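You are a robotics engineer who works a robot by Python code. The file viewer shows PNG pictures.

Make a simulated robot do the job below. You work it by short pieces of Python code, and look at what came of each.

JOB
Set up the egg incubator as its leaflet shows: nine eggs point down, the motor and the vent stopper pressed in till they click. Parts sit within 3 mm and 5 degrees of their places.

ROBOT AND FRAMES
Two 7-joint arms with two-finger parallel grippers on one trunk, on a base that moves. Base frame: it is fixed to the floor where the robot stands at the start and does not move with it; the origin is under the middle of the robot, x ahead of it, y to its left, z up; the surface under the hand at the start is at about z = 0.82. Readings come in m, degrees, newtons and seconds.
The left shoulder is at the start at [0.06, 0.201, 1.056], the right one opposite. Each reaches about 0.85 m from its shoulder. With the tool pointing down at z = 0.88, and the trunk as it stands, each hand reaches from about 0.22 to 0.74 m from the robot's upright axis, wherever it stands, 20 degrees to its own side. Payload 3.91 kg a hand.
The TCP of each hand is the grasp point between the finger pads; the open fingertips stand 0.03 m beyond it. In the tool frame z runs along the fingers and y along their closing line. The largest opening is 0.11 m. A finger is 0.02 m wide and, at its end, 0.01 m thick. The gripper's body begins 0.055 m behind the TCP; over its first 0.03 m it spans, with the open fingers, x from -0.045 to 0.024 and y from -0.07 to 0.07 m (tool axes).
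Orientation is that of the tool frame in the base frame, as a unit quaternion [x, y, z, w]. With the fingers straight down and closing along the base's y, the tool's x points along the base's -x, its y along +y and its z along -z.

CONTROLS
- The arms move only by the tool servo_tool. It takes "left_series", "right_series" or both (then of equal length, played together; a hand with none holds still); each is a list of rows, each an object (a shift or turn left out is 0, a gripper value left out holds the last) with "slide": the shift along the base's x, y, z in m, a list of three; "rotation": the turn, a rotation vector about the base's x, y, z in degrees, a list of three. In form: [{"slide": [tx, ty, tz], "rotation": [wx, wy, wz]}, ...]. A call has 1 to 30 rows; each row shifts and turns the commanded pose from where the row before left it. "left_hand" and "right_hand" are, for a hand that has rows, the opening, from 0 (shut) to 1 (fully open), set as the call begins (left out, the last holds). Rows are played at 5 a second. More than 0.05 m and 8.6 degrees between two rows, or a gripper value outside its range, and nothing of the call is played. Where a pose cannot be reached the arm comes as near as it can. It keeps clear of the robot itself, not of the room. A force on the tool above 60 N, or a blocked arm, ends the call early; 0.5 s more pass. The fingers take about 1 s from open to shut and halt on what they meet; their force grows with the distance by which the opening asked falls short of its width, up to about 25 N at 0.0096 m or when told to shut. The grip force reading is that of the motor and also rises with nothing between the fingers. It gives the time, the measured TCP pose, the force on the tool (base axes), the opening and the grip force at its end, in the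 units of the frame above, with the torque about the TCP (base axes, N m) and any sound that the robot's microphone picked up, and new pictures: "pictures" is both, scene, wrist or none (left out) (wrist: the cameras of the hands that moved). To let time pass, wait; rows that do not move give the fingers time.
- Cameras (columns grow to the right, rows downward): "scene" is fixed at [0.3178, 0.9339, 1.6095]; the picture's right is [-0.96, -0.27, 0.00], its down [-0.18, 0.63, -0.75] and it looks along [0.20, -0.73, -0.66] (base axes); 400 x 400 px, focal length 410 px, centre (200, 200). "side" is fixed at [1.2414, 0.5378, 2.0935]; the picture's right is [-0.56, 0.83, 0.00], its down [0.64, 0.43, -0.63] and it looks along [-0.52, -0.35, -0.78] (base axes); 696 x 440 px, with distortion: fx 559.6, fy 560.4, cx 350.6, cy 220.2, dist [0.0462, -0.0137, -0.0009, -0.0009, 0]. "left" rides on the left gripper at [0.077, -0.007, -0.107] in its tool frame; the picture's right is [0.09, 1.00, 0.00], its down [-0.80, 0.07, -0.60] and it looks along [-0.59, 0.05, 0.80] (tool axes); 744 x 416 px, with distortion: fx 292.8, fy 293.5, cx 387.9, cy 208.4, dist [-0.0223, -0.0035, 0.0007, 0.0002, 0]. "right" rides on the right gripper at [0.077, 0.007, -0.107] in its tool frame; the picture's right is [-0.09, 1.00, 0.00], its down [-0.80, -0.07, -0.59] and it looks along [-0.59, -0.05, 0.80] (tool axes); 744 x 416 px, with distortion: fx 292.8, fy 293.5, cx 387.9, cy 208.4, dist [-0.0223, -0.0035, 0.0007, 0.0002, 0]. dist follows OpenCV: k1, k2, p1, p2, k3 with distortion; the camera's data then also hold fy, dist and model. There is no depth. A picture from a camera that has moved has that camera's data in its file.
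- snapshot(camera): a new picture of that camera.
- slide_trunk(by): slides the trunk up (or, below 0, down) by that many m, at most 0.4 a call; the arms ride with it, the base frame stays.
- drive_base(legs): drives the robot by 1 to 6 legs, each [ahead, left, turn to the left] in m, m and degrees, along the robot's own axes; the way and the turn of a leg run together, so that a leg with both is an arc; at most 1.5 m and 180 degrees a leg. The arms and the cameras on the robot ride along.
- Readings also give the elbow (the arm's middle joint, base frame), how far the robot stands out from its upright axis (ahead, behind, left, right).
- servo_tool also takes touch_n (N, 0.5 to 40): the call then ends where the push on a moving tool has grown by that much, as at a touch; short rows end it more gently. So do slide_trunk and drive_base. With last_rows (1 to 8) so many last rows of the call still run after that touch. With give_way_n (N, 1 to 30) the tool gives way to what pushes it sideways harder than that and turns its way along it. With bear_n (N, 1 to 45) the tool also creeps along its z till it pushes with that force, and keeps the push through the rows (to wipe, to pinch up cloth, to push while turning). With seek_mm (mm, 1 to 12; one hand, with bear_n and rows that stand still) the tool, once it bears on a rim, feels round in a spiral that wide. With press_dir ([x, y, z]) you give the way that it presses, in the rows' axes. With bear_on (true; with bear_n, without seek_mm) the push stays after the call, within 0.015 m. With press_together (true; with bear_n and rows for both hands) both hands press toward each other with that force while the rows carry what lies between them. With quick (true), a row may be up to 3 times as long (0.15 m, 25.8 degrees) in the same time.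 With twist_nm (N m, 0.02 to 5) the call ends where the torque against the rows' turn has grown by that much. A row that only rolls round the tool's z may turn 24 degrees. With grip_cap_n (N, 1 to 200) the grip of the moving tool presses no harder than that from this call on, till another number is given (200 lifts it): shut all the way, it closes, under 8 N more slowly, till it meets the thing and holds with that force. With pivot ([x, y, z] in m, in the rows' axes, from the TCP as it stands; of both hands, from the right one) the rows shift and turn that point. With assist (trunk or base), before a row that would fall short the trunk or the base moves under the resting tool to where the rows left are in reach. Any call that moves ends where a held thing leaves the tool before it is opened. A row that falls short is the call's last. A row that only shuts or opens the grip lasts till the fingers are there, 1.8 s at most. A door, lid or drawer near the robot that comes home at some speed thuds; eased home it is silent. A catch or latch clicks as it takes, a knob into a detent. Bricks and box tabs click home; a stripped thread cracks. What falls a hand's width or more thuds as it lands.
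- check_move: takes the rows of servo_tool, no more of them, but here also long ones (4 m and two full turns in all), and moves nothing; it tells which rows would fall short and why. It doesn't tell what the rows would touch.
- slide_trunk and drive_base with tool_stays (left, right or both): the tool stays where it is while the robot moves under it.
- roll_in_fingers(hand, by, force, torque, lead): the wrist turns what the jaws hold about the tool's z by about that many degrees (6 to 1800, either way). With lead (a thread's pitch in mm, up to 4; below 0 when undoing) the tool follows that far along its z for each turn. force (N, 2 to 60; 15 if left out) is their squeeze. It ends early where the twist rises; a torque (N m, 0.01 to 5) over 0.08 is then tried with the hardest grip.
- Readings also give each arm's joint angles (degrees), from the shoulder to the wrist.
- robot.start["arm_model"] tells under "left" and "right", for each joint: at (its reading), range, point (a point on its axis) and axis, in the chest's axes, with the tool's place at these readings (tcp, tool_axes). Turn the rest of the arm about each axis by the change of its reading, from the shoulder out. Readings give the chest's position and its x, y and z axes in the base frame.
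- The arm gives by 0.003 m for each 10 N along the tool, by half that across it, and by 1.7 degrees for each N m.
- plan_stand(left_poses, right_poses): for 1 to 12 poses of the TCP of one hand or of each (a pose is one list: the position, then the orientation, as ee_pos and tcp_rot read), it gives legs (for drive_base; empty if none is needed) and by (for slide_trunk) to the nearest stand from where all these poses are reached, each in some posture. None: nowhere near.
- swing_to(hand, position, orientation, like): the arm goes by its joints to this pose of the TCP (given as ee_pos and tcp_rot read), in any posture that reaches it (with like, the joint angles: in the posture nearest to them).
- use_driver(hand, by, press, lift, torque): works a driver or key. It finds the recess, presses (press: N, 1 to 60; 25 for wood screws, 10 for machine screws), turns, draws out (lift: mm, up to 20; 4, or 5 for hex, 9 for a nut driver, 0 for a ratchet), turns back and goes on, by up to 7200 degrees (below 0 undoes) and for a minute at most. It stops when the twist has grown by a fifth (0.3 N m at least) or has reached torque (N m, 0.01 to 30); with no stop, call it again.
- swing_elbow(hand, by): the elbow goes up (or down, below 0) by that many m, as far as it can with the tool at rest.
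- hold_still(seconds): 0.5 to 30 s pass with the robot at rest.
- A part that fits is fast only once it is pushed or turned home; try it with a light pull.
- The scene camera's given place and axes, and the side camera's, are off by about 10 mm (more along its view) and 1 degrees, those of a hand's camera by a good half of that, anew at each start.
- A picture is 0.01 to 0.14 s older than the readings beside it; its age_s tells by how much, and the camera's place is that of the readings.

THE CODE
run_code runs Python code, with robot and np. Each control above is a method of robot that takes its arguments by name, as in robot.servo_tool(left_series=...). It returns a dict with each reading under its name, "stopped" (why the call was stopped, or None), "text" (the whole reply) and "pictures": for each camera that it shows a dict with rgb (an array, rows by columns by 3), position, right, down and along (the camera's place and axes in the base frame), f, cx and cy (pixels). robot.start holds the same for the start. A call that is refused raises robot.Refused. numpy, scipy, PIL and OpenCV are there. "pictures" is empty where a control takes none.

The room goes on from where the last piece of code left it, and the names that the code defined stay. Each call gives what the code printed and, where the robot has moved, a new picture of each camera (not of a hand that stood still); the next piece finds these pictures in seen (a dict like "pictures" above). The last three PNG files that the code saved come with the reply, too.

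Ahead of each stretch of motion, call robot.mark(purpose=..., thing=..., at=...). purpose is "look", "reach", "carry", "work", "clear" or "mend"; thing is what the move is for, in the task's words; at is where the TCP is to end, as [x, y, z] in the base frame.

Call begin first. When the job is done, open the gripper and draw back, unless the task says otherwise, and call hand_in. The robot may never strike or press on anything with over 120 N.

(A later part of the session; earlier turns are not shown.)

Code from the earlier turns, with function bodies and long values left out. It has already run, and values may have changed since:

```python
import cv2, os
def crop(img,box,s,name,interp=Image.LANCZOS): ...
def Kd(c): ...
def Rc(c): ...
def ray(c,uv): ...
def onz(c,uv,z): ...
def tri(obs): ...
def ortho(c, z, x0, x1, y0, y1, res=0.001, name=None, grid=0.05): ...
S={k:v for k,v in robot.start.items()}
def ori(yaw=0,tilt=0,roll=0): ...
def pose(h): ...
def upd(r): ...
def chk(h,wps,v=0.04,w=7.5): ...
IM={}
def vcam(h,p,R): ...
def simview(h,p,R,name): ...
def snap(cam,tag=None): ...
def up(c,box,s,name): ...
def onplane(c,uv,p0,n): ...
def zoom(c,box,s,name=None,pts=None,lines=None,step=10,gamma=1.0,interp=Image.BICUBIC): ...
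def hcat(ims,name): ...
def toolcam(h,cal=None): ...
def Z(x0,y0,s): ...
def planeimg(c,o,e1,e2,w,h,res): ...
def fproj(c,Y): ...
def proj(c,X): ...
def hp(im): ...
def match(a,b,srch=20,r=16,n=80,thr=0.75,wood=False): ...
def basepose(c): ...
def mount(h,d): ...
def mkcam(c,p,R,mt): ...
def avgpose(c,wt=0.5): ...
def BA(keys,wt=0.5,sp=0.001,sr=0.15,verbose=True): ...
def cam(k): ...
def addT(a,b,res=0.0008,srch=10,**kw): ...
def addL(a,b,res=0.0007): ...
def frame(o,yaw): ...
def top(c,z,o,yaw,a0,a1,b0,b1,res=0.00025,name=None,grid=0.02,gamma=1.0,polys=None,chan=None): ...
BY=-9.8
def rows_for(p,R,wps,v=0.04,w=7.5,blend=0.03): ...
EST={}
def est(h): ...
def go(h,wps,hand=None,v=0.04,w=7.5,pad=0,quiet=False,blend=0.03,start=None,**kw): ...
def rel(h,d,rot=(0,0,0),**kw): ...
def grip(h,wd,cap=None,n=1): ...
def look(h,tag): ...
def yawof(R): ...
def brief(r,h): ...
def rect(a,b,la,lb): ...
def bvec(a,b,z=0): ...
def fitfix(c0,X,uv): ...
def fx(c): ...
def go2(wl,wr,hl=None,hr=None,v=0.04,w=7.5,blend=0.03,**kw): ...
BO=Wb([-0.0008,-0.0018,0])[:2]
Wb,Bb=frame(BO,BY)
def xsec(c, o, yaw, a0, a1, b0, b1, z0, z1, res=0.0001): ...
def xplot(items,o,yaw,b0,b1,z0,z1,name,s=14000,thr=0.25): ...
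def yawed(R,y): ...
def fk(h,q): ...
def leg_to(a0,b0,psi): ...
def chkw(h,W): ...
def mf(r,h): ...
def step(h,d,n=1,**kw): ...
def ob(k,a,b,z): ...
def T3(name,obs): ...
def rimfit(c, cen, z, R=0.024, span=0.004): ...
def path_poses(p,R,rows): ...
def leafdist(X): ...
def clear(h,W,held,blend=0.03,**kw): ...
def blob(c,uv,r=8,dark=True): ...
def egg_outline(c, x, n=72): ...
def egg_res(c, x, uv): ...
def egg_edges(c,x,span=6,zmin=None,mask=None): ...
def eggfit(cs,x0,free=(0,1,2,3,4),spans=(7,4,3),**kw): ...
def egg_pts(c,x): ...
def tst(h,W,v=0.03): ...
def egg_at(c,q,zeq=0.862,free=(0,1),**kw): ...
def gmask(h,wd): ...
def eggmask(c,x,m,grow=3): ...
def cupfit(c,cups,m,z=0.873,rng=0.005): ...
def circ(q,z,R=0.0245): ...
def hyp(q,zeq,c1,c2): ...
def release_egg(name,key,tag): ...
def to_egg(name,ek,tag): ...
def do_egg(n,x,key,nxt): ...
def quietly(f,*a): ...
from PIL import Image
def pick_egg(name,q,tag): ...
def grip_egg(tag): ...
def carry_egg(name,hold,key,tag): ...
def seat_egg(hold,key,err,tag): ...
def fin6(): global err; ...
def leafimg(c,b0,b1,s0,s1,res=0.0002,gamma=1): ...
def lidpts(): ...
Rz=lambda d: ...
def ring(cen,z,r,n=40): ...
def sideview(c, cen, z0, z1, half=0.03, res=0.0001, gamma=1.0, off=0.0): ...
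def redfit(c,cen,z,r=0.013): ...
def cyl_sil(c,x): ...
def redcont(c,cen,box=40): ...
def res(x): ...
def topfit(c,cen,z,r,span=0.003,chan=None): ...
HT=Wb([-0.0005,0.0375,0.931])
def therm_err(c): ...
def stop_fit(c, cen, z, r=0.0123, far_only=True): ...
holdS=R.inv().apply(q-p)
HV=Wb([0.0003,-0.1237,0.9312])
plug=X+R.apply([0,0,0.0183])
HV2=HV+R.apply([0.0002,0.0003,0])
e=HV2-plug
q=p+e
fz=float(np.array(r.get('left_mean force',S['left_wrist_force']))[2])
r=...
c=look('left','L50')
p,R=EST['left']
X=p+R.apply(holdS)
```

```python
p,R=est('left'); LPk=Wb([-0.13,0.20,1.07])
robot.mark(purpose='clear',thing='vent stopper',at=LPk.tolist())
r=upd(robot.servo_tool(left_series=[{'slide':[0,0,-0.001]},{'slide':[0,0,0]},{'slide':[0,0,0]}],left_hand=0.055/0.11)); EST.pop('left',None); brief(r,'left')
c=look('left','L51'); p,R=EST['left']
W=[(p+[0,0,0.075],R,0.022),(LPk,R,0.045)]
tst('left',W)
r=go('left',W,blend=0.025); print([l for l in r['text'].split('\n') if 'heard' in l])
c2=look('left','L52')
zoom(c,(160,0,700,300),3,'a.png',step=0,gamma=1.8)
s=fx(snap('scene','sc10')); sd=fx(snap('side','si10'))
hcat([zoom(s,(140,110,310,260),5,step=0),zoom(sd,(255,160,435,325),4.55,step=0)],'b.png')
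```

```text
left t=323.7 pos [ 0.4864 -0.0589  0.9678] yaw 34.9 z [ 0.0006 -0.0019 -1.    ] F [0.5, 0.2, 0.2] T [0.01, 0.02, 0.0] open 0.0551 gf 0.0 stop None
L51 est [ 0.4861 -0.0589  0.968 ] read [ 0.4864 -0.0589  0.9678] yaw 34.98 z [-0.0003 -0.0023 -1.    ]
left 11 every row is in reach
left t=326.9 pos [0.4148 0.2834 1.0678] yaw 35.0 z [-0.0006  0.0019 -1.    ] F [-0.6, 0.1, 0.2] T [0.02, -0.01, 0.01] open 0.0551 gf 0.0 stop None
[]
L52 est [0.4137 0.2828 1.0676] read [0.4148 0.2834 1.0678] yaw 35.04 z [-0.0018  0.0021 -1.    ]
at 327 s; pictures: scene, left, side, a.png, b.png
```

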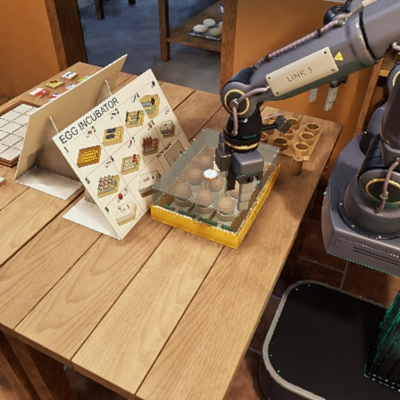

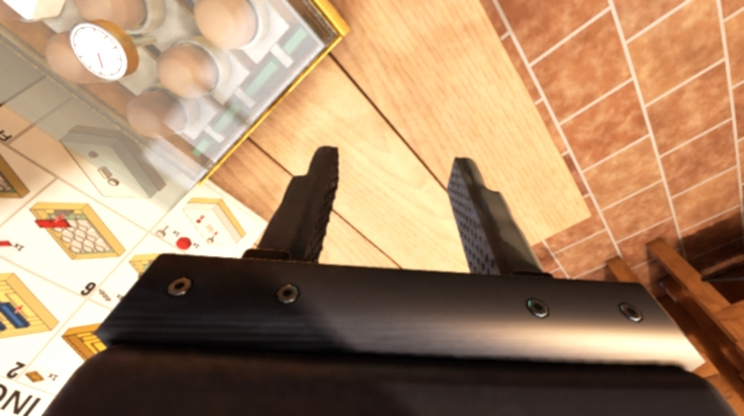

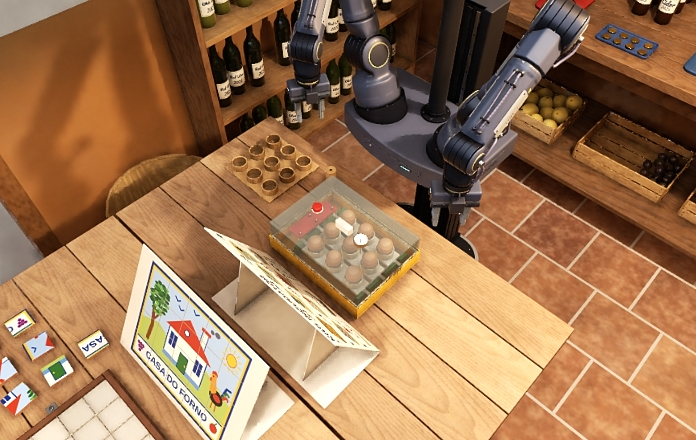

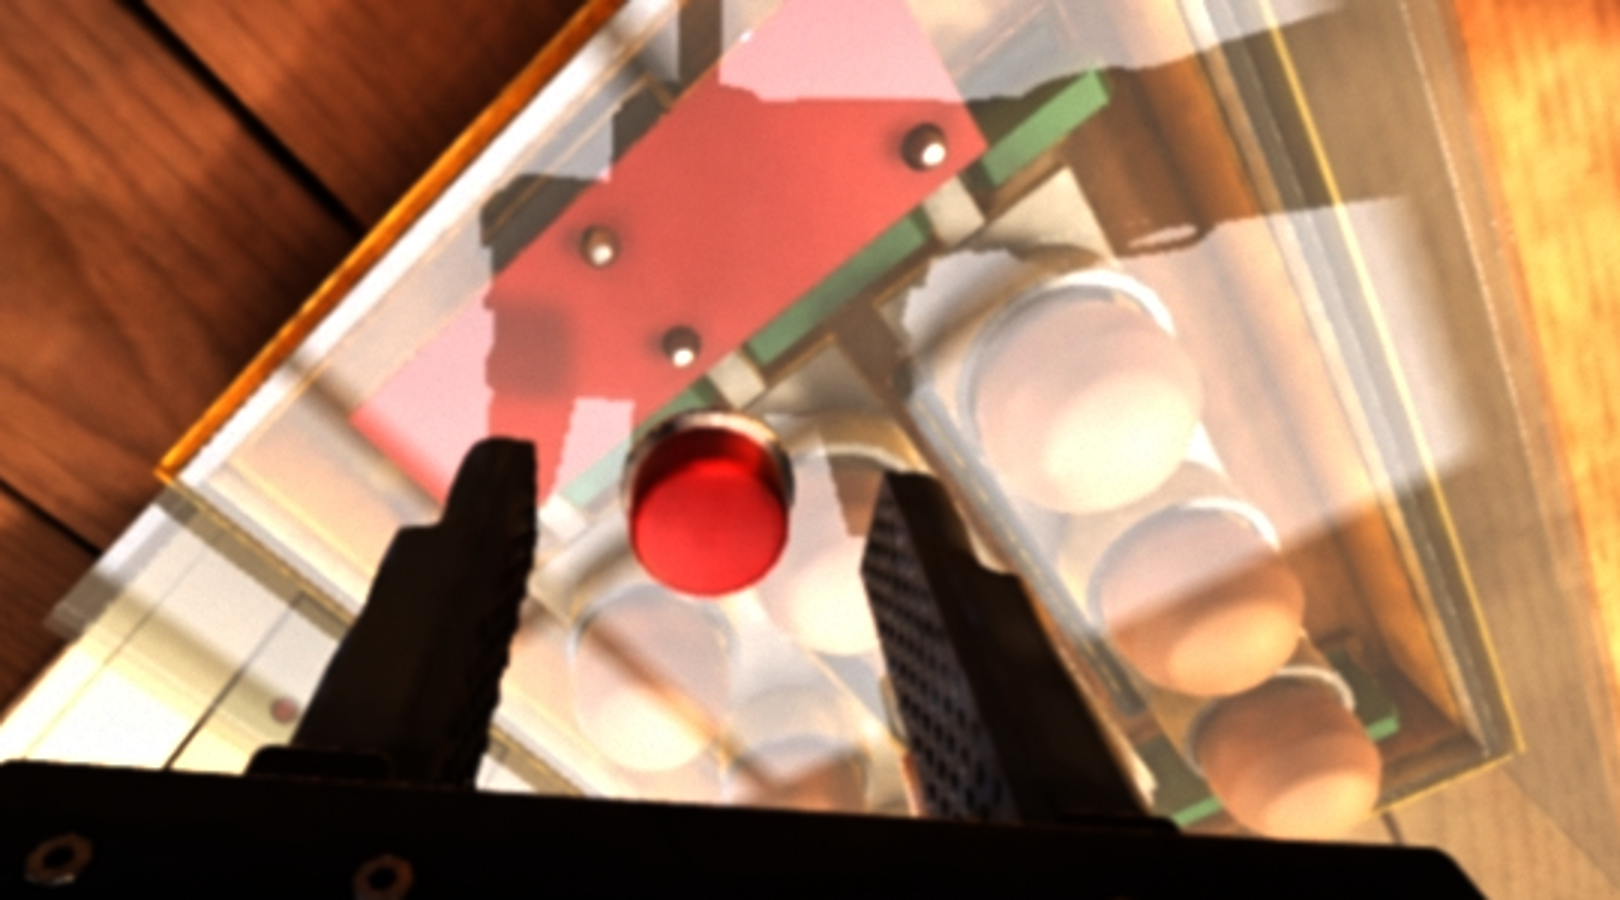

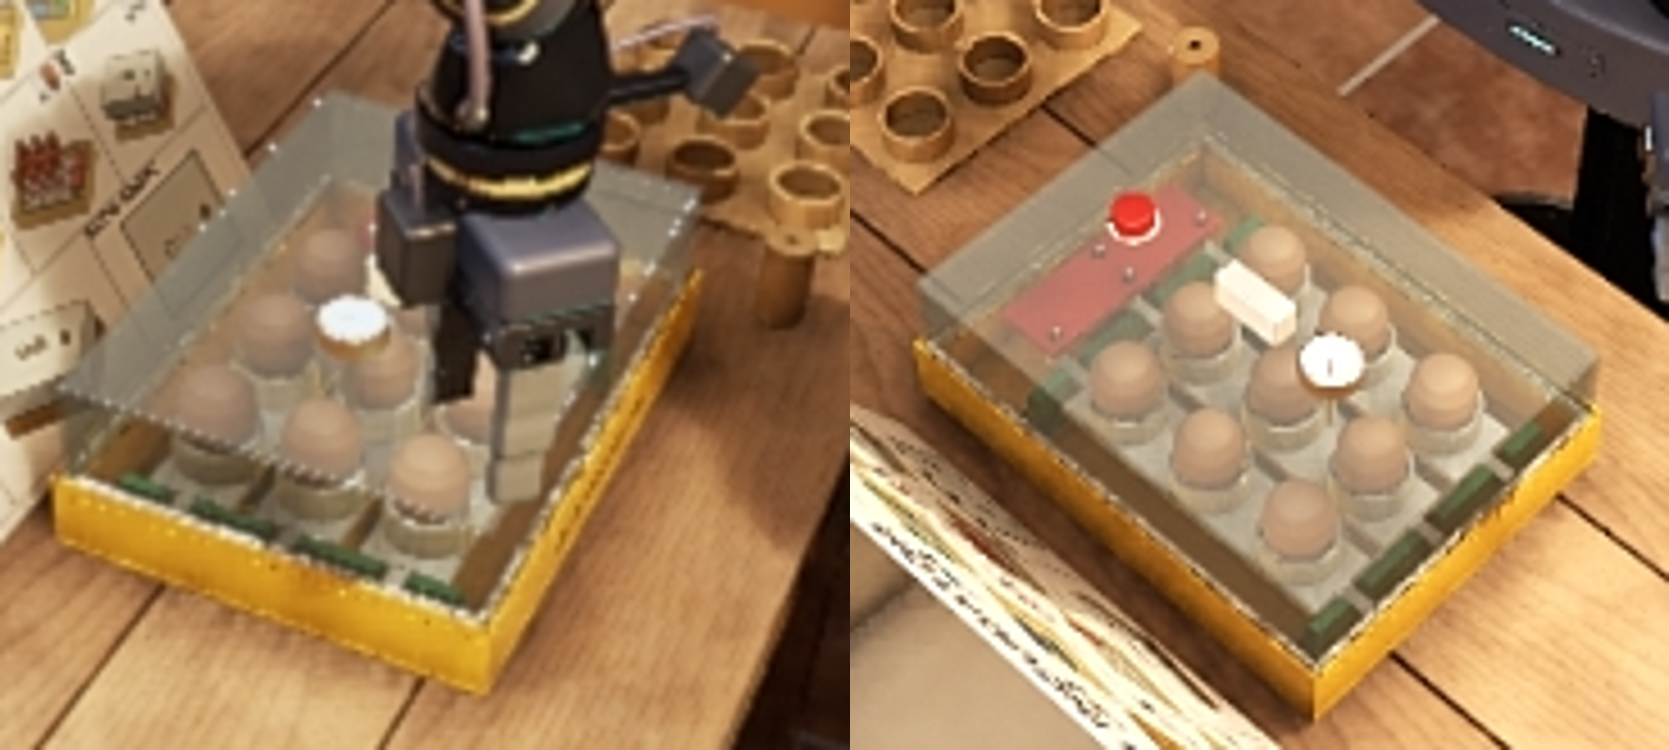

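```python
d,rd=rimfit(cam('L52'),HT,0.9445,R=0.0183,span=0.003); print('dial',Bb(d),rd)
a_=top(cam('R49'),0.9445,BO,BY,-0.025,0.025,0.011,0.061,0.0001,grid=0.01)
b_=top(cam('L51'),0.934,BO,BY,-0.025,0.025,-0.149,-0.099,0.0001,grid=0.01,gamma=1.3)
l_=leafimg(cam('R30'),-0.09,-0.055,0.028,0.063,0.00007)
hcat([a_,l_,b_],'a.png')
A=IM['si8']['rgb'].astype(float); B=IM['si10']['rgb'].astype(float)
box=(255,165,435,325)
hcat([zoom(IM['si8'],box,5,step=0),zoom(IM['si10'],box,5,step=0)],'b.png')
hcat([Image.fromarray(IM['si0']['rgb']),Image.fromarray(IM['si10']['rgb'])],'c.png')
for nm,(u0,v0,u1,v1) in {'handle':(332,214,356,238),'far corner':(266,214,290,252),'near corner':(345,285,375,320)}.items():
    g=lambda I:cv2.cvtColor(I[v0:v1,u0:u1].astype(np.uint8),cv2.COLOR_RGB2GRAY).astype(np.float32)
    w=np.eye(2,3,dtype=np.float32); cc,w=cv2.findTransformECC(g(A),g(B),w,cv2.MOTION_TRANSLATION,(3,100,1e-6),None,1); print(nm,'shift px',w[:,2],round(cc,2))
```

```text
dial [0.0002 0.0392 0.9445] 0.01816424508887479
handle shift px [0.5467 0.3843] 0.91
far corner shift px [0.3599 0.1383] 0.87
near corner shift px [0.2869 0.2671] 0.88
at 327 s; pictures: a.png, b.png, c.png
```

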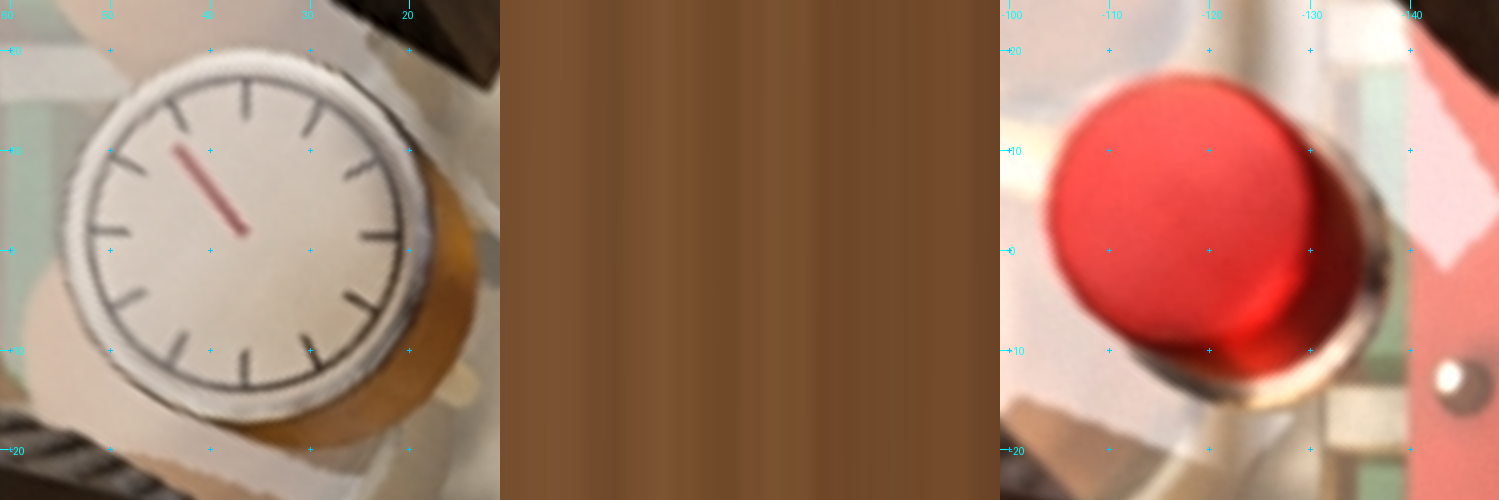

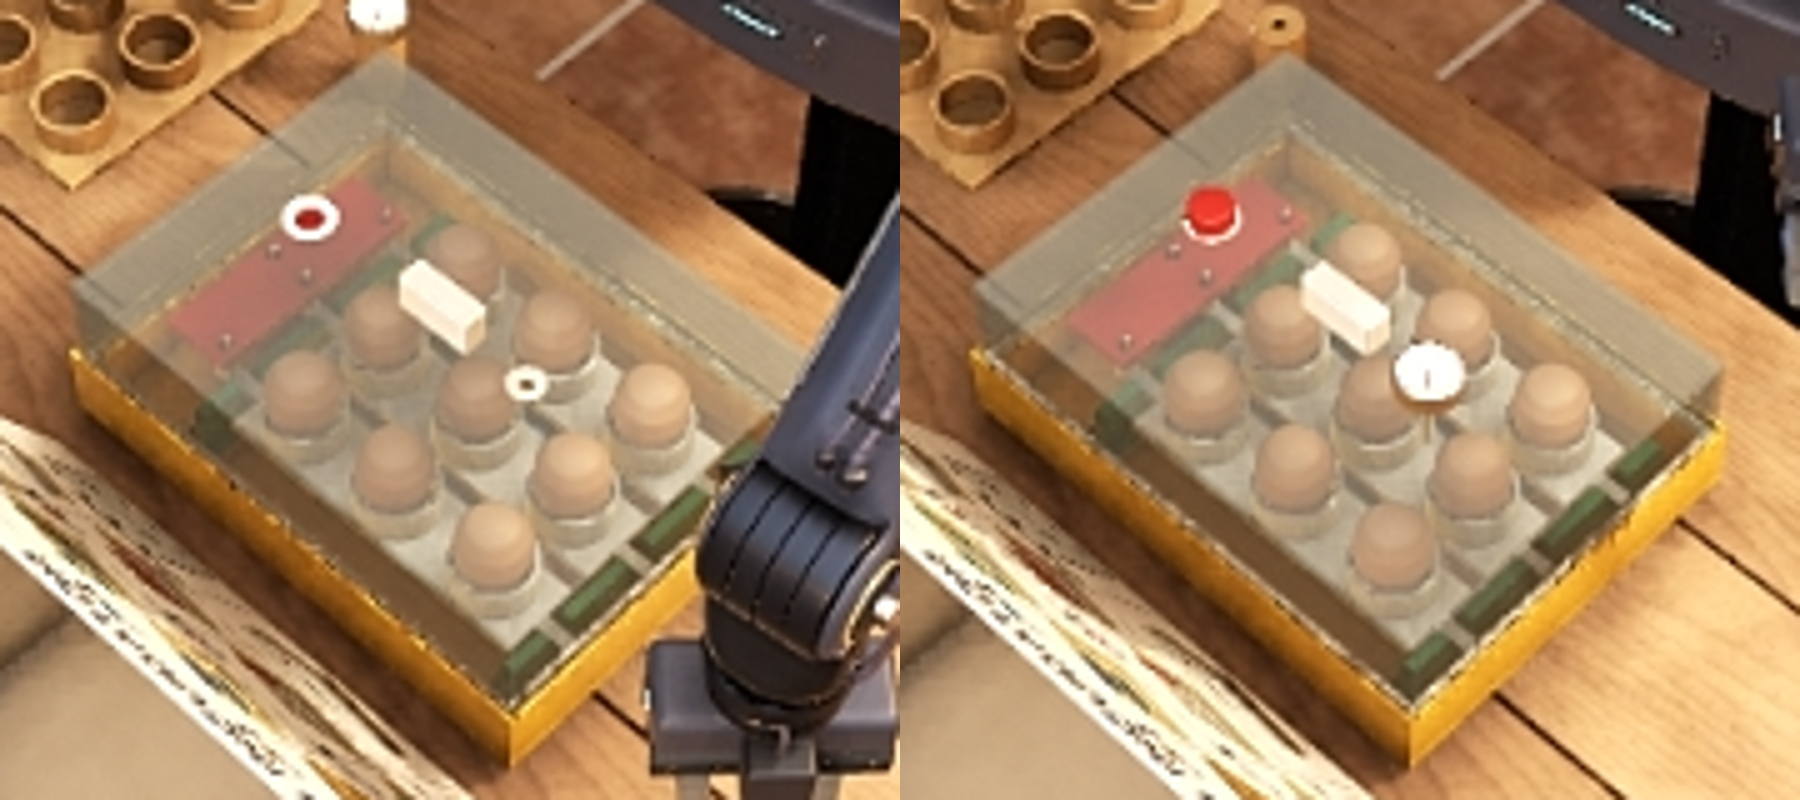

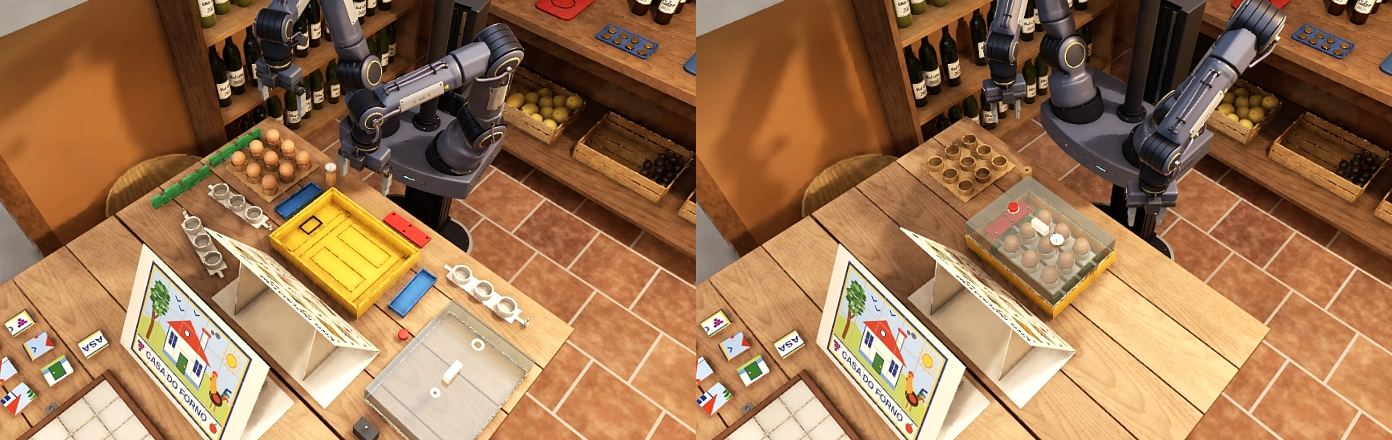

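Request:
hand_in()

```text
Handed in.
```

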